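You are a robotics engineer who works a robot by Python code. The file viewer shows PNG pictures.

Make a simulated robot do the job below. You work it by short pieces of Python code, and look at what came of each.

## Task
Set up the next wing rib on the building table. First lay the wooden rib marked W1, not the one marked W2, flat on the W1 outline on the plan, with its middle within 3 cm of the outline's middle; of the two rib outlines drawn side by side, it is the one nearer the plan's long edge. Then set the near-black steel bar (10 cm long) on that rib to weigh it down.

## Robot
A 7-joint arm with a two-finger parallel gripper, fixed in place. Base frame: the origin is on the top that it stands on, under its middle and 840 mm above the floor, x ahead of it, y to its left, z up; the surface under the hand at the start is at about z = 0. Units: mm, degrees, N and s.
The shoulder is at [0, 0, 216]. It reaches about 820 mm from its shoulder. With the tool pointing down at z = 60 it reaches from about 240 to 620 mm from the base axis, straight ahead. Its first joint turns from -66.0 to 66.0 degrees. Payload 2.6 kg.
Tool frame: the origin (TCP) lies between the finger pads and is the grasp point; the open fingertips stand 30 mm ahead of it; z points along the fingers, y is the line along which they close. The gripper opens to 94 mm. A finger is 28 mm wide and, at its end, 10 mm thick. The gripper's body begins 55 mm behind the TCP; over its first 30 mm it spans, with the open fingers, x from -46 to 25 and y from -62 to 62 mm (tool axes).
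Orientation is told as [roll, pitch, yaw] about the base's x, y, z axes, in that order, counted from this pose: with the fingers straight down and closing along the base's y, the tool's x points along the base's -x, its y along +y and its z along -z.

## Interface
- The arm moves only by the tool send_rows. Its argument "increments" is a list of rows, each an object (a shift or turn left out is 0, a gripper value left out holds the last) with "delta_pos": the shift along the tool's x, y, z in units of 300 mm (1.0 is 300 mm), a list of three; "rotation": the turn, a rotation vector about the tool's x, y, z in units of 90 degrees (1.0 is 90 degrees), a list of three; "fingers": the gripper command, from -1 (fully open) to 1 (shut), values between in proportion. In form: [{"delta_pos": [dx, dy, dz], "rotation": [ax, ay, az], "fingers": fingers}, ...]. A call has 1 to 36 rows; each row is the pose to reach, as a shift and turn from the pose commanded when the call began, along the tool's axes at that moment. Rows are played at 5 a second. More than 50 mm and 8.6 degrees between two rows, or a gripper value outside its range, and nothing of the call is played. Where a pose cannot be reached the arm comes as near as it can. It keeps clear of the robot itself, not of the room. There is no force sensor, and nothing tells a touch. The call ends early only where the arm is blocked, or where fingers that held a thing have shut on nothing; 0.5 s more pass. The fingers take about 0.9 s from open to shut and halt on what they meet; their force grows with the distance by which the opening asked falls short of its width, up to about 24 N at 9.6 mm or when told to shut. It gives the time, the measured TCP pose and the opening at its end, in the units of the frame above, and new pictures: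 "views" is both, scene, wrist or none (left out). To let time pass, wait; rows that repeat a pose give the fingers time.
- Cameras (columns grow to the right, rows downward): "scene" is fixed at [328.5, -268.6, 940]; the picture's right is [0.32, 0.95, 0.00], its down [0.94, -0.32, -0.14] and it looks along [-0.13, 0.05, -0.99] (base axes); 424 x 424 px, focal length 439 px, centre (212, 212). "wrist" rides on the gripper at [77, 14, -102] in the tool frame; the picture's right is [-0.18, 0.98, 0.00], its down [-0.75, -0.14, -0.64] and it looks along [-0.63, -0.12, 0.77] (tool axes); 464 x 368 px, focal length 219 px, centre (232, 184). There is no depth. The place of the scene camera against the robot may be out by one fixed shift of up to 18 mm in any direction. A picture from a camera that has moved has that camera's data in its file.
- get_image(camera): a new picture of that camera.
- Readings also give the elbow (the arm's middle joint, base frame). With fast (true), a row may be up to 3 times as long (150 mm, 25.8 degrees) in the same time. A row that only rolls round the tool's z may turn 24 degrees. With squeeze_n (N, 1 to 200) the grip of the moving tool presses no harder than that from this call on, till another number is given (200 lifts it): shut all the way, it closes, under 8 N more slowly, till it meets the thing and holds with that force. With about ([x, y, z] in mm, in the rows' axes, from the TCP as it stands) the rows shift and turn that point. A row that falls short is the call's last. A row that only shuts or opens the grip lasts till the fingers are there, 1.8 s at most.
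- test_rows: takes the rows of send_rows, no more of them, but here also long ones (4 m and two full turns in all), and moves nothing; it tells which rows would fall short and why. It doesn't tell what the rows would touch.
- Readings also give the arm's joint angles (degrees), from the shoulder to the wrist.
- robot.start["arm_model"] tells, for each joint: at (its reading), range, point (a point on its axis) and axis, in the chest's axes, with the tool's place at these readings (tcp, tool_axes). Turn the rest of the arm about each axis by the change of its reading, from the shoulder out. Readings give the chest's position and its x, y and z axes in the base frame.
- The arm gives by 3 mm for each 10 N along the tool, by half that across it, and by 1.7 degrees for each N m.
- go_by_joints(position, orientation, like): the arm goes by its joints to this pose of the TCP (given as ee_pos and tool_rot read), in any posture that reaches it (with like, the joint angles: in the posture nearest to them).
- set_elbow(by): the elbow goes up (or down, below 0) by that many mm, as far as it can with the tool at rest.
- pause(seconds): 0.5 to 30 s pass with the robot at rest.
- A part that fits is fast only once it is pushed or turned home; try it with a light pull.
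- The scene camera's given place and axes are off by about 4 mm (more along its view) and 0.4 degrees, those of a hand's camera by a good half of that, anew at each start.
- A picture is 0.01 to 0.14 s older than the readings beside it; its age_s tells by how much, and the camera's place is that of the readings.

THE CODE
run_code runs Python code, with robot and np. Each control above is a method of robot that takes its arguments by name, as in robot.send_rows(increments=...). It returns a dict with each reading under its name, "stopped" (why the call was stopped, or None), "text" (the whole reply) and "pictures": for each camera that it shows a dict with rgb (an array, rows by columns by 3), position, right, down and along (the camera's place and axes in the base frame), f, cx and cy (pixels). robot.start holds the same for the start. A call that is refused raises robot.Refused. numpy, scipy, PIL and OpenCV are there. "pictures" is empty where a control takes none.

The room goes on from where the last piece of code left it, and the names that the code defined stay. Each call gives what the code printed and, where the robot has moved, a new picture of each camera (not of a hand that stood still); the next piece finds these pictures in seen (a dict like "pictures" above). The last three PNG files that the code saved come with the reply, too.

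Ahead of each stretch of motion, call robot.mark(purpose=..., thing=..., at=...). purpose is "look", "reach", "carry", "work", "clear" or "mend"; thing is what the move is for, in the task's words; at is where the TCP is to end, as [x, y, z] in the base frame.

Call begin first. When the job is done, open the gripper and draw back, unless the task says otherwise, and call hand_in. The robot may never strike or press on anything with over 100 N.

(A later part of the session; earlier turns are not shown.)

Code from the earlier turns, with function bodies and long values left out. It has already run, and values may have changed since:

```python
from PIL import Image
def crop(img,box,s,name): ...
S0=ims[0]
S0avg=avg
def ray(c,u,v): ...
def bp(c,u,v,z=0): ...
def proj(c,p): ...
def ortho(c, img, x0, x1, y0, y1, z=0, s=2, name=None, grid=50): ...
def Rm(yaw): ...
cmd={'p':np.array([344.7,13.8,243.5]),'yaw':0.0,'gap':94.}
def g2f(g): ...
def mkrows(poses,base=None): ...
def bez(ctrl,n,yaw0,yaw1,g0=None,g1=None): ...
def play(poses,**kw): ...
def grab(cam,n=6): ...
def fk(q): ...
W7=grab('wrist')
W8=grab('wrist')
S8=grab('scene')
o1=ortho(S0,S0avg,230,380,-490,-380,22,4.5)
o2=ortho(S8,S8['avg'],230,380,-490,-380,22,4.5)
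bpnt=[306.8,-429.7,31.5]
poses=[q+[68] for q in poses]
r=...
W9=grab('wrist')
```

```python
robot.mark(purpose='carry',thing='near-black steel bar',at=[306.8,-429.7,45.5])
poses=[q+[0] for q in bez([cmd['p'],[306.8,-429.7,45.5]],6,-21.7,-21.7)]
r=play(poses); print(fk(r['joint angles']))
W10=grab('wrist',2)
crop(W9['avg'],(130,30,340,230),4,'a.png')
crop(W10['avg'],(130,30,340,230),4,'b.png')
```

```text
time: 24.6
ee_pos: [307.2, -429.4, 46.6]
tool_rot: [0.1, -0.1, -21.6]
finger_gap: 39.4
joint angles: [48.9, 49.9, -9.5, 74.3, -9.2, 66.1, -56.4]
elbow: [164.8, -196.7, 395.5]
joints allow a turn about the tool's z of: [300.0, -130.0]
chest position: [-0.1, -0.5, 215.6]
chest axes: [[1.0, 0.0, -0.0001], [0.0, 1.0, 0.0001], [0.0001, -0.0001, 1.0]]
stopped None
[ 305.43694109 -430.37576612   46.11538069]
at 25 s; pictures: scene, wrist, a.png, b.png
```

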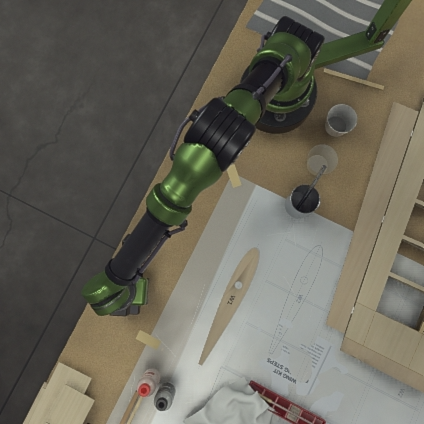

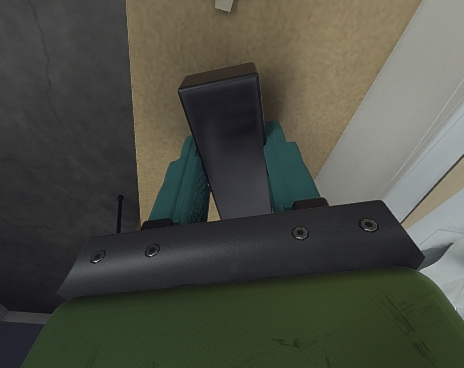

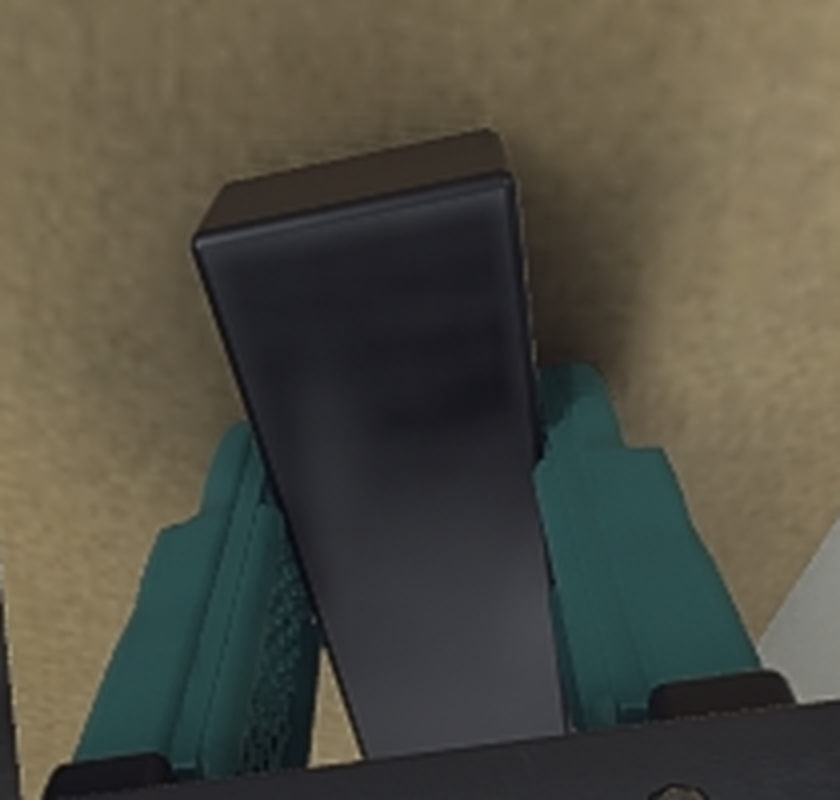

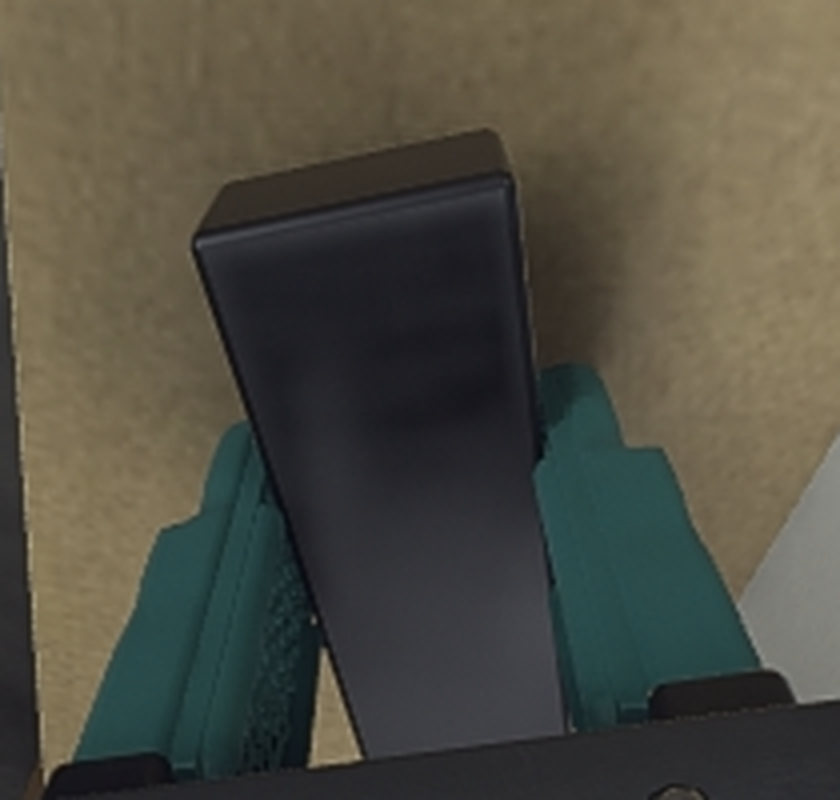

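```python
robot.mark(purpose='carry',thing='near-black steel bar',at=[397.5,-242,34])
poses=[q+[0] for q in bez([cmd['p'],[315,-412,56],[392,-253,58],[397.5,-242,46]],20,-21.7,-45)]
r=play(poses); print(fk(r['joint angles']))
W11=grab('wrist',3)
ortho(W11,W11['avg'],300,500,-340,-140,3,5,'a.png')
ortho(W11,W11['avg'],300,500,-340,-140,22+r['ee_pos'][2]-31.5,5,'b.png')
crop(W11['avg'],(130,30,340,230),4,'c.png')
```

```text
time: 28.9
ee_pos: [396.5, -242.2, 46.7]
tool_rot: [0.0, 0.1, -44.9]
finger_gap: 39.4
joint angles: [20.9, 40.6, -14.5, 93.2, -2.1, 55.9, -10.6]
elbow: [202.8, -86.2, 434.8]
joints allow a turn about the tool's z of: [270.0, -190.0]
chest position: [-0.1, -0.5, 215.6]
chest axes: [[1.0, 0.0, -0.0001], [0.0, 1.0, 0.0], [0.0001, 0.0, 1.0]]
stopped None
[ 397.08223468 -242.75759989   45.41193705]
at 29 s; pictures: scene, wrist, a.png, b.png, c.png
```

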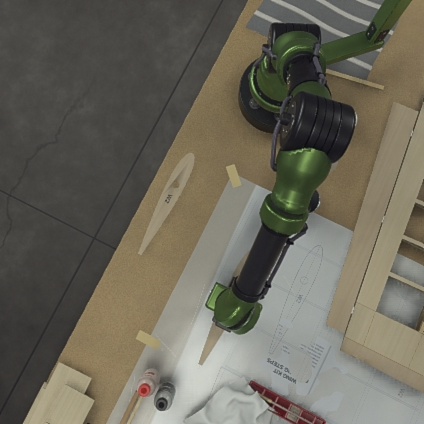

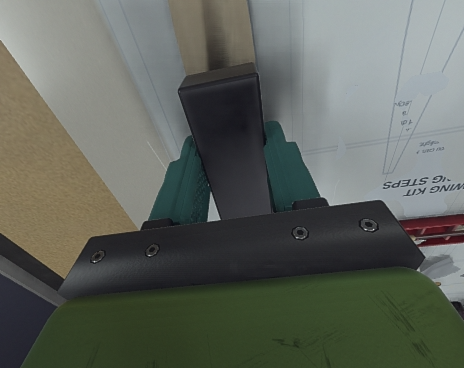

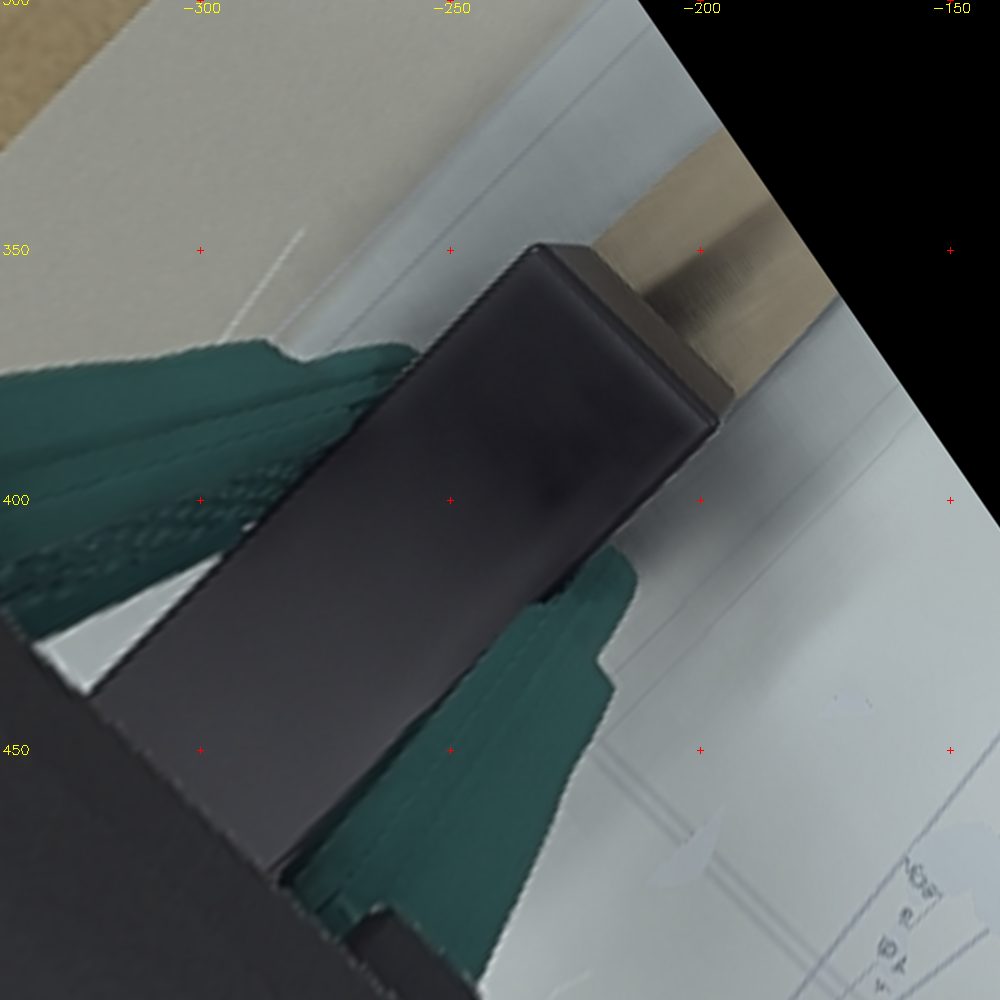

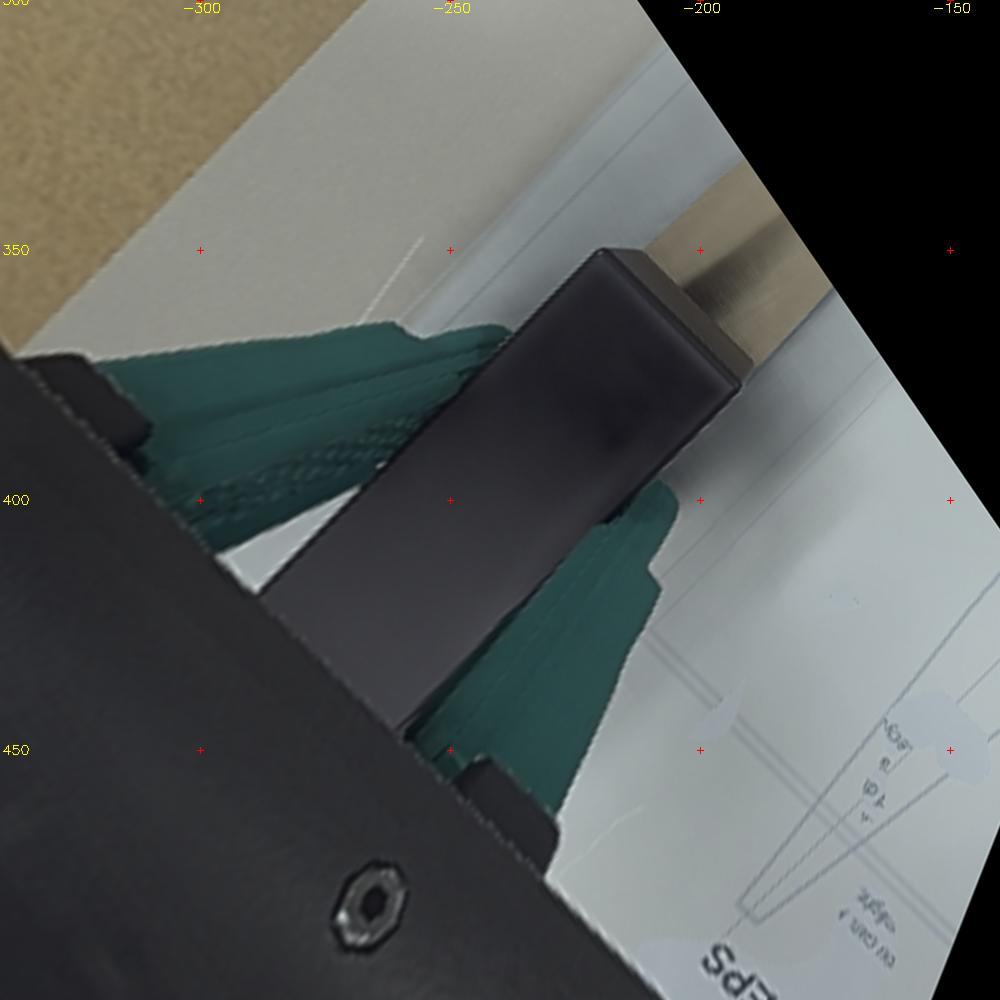

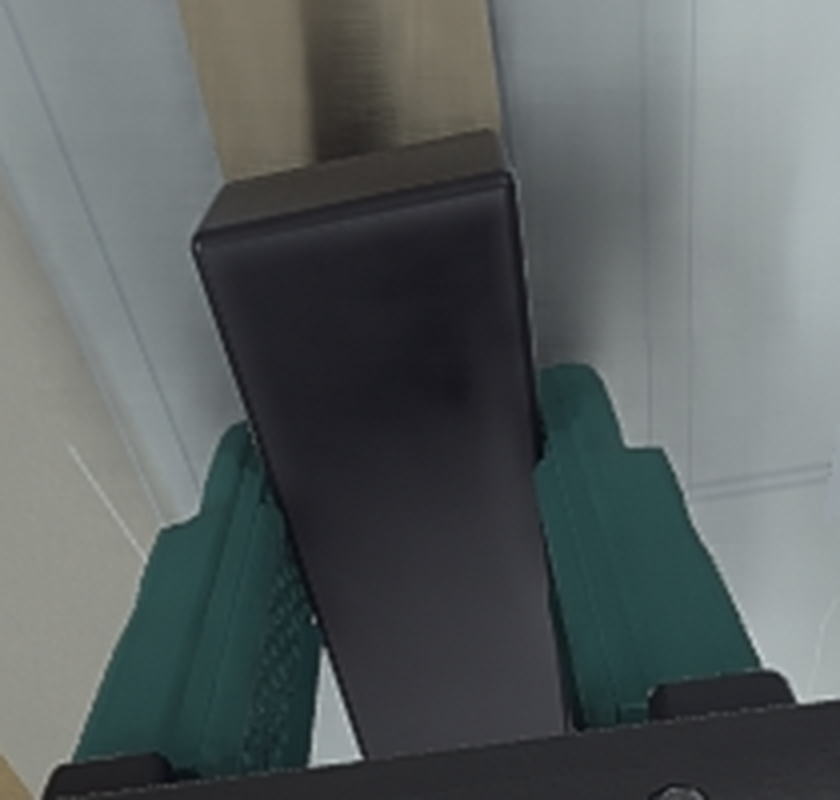

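```python
tp=[397,-242.3,34.0]
robot.mark(purpose='carry',thing='near-black steel bar',at=tp)
r=play([q+[0] for q in bez([cmd['p'],tp],5,-45,-45)]); print(fk(r['joint angles']))
if r['stopped'] is None:
    end=[365,-170,185]
    robot.mark(purpose='clear',thing='near-black steel bar',at=end)
    r=robot.send_rows(increments=[{'fingers':g2f(70)}]); print(r['finger_gap'])
    if r['finger_gap']>60:
        r=play(bez([cmd['p'],[397,-242.3,110],[397,-242.3,150],end],9,-45,-45,70,94))
W12=grab('wrist'); S12=grab('scene')
ortho(W12,W12['avg'],280,530,-370,-110,3,4,'a.png')
o1=ortho(S0,S0avg,280,530,-380,-120,0,2.5); o2=ortho(S12,S12['avg'],280,530,-380,-120,0,2.5)
Image.fromarray(np.hstack([o1,o2])).save('b.png')
crop(np.hstack([S0avg,S12['avg']]),(0,0,848,424),1.8,'c.png')
```

```text
time: 30.1
ee_pos: [396.7, -241.8, 35.2]
tool_rot: [0.0, 0.0, -44.9]
finger_gap: 39.4
joint angles: [21.1, 41.8, -14.2, 93.5, -1.2, 54.0, -10.3]
elbow: [209.9, -85.8, 428.4]
joints allow a turn about the tool's z of: [270.0, -200.0]
chest position: [-0.1, -0.5, 215.6]
chest axes: [[1.0, 0.0, -0.0001], [0.0, 1.0, 0.0], [0.0001, 0.0, 1.0]]
stopped None
[ 396.88956327 -242.77124941   34.2794809 ]
69.8
time: 33.5
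ee_pos: [364.9, -169.8, 184.7]
tool_rot: [-0.1, -0.1, -44.9]
finger_gap: 93.9
joint angles: [10.7, 17.1, -17.0, 101.4, -14.9, 73.2, -5.1]
elbow: [112.6, -27.3, 506.5]
joints allow a turn about the tool's z of: [280.0, -180.0]
chest position: [-0.1, -0.5, 215.6]
chest axes: [[1.0, 0.0, 0.0], [0.0, 1.0, 0.0], [0.0, 0.0, 1.0]]
stopped None
at 33 s; pictures: scene, wrist, a.png, b.png, c.png
```

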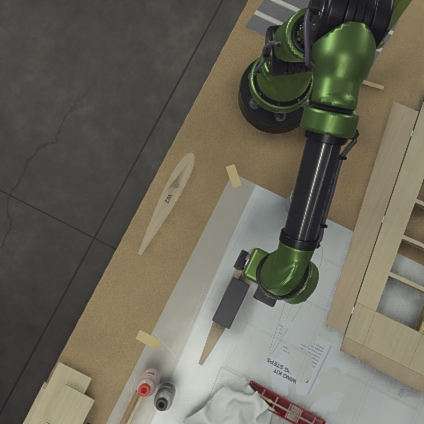

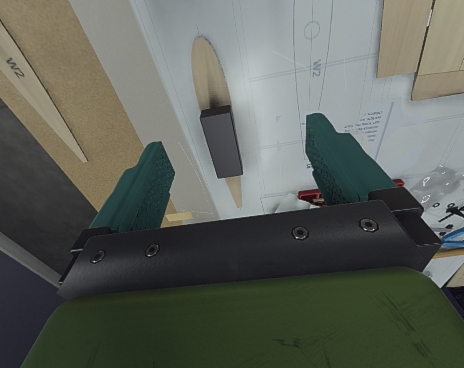

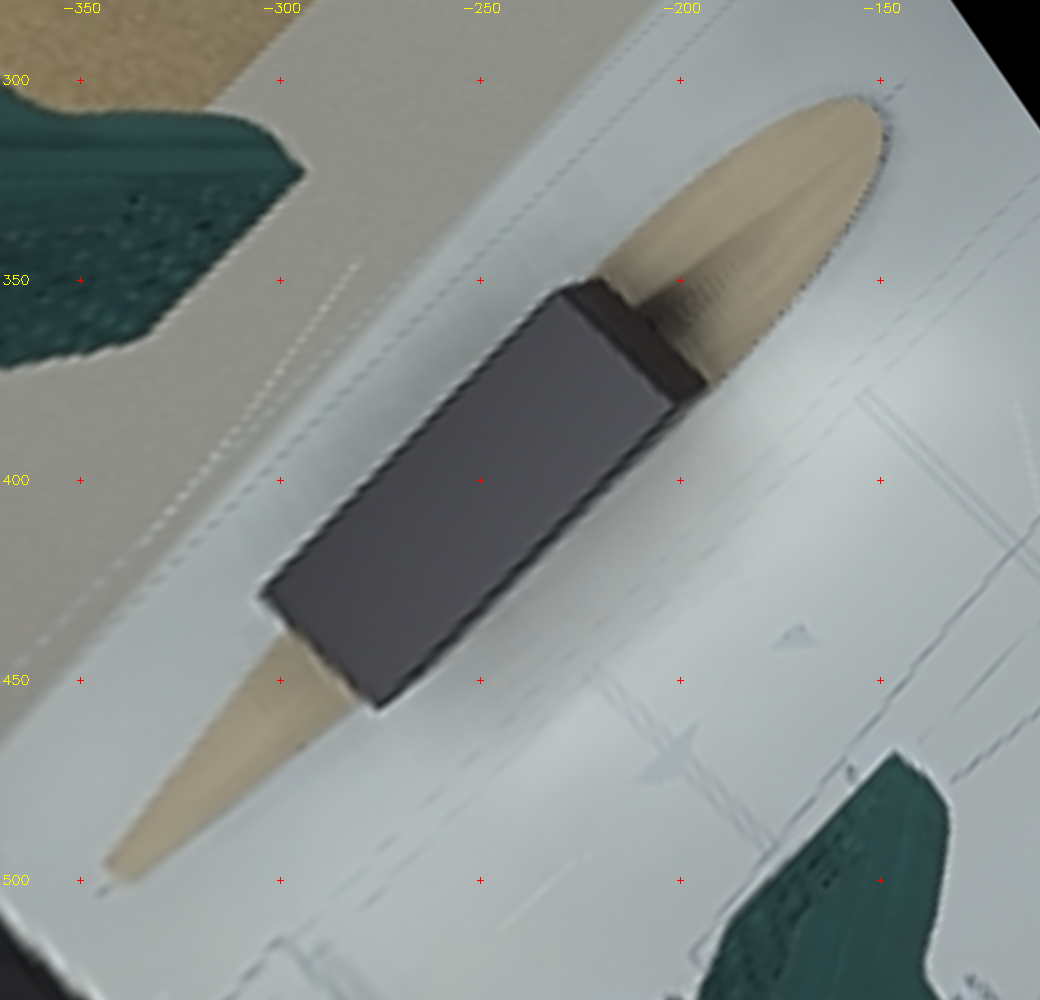

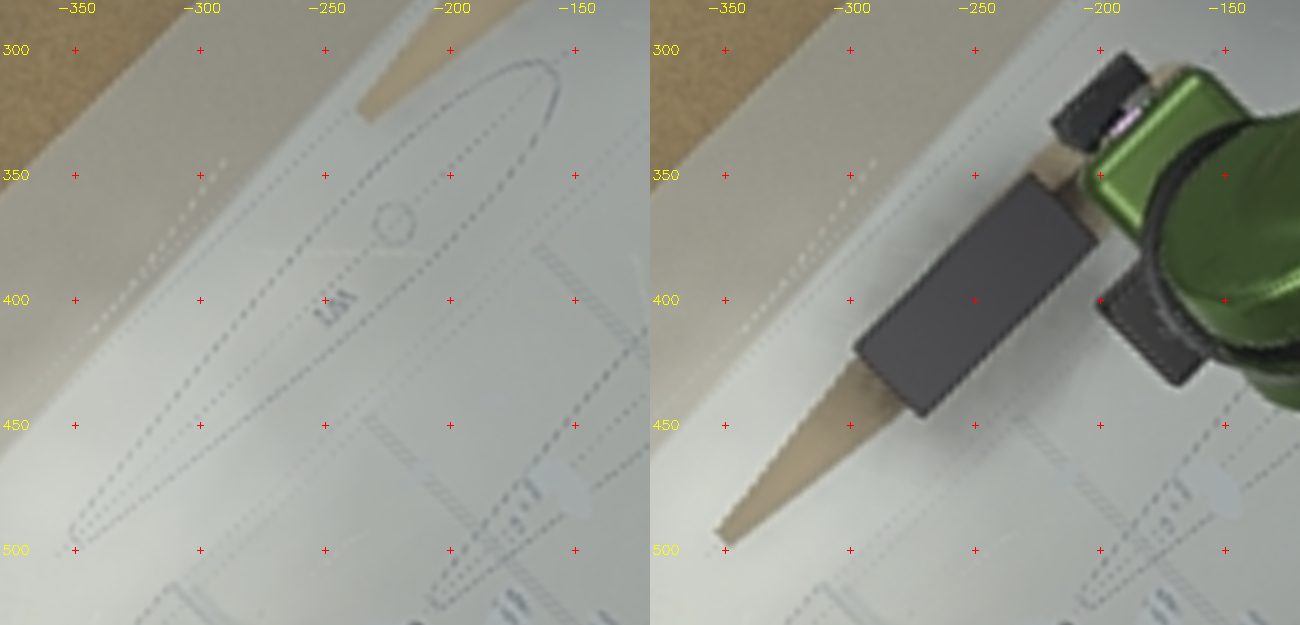

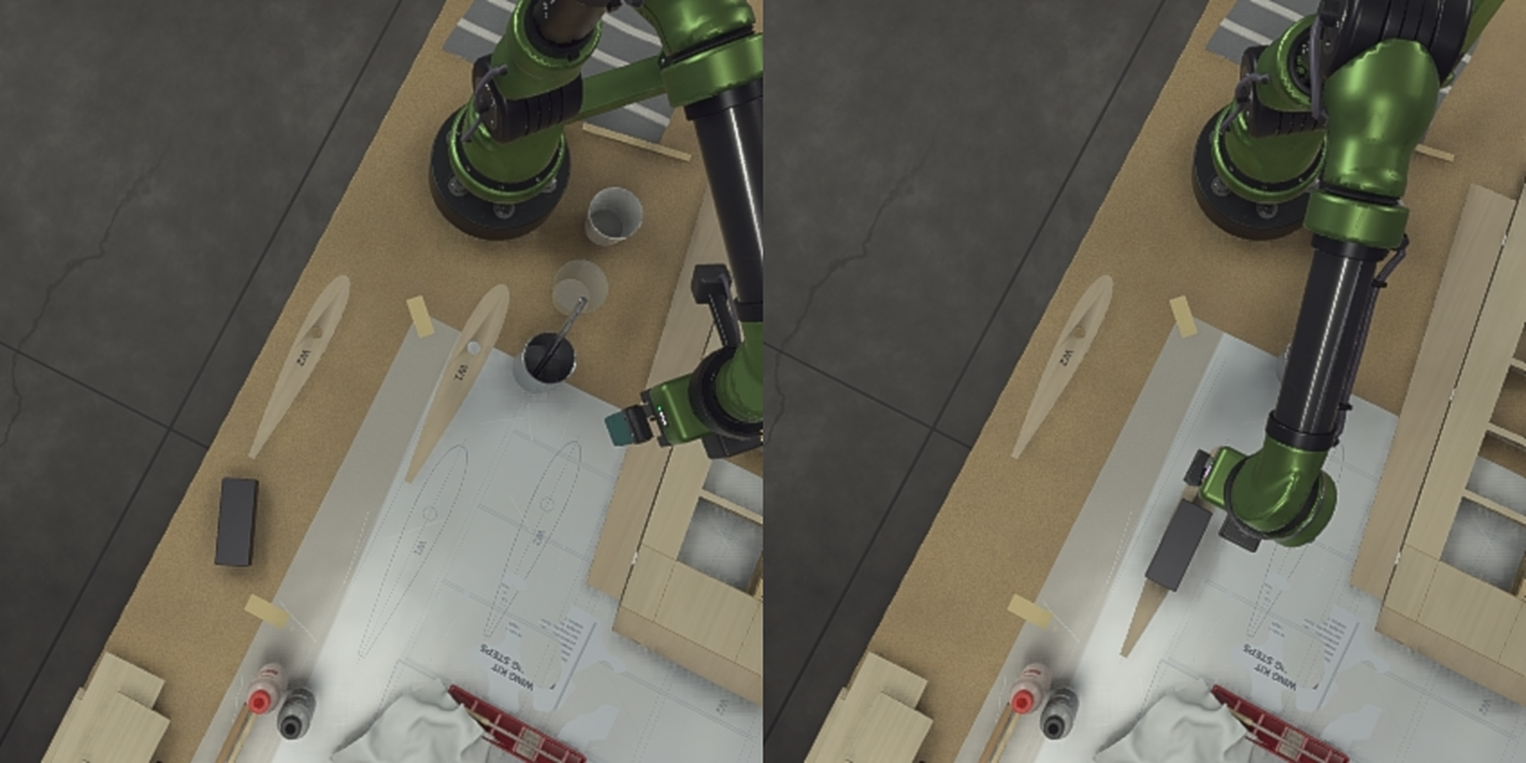

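Request:
hand_in()

```text
Handed in.
```

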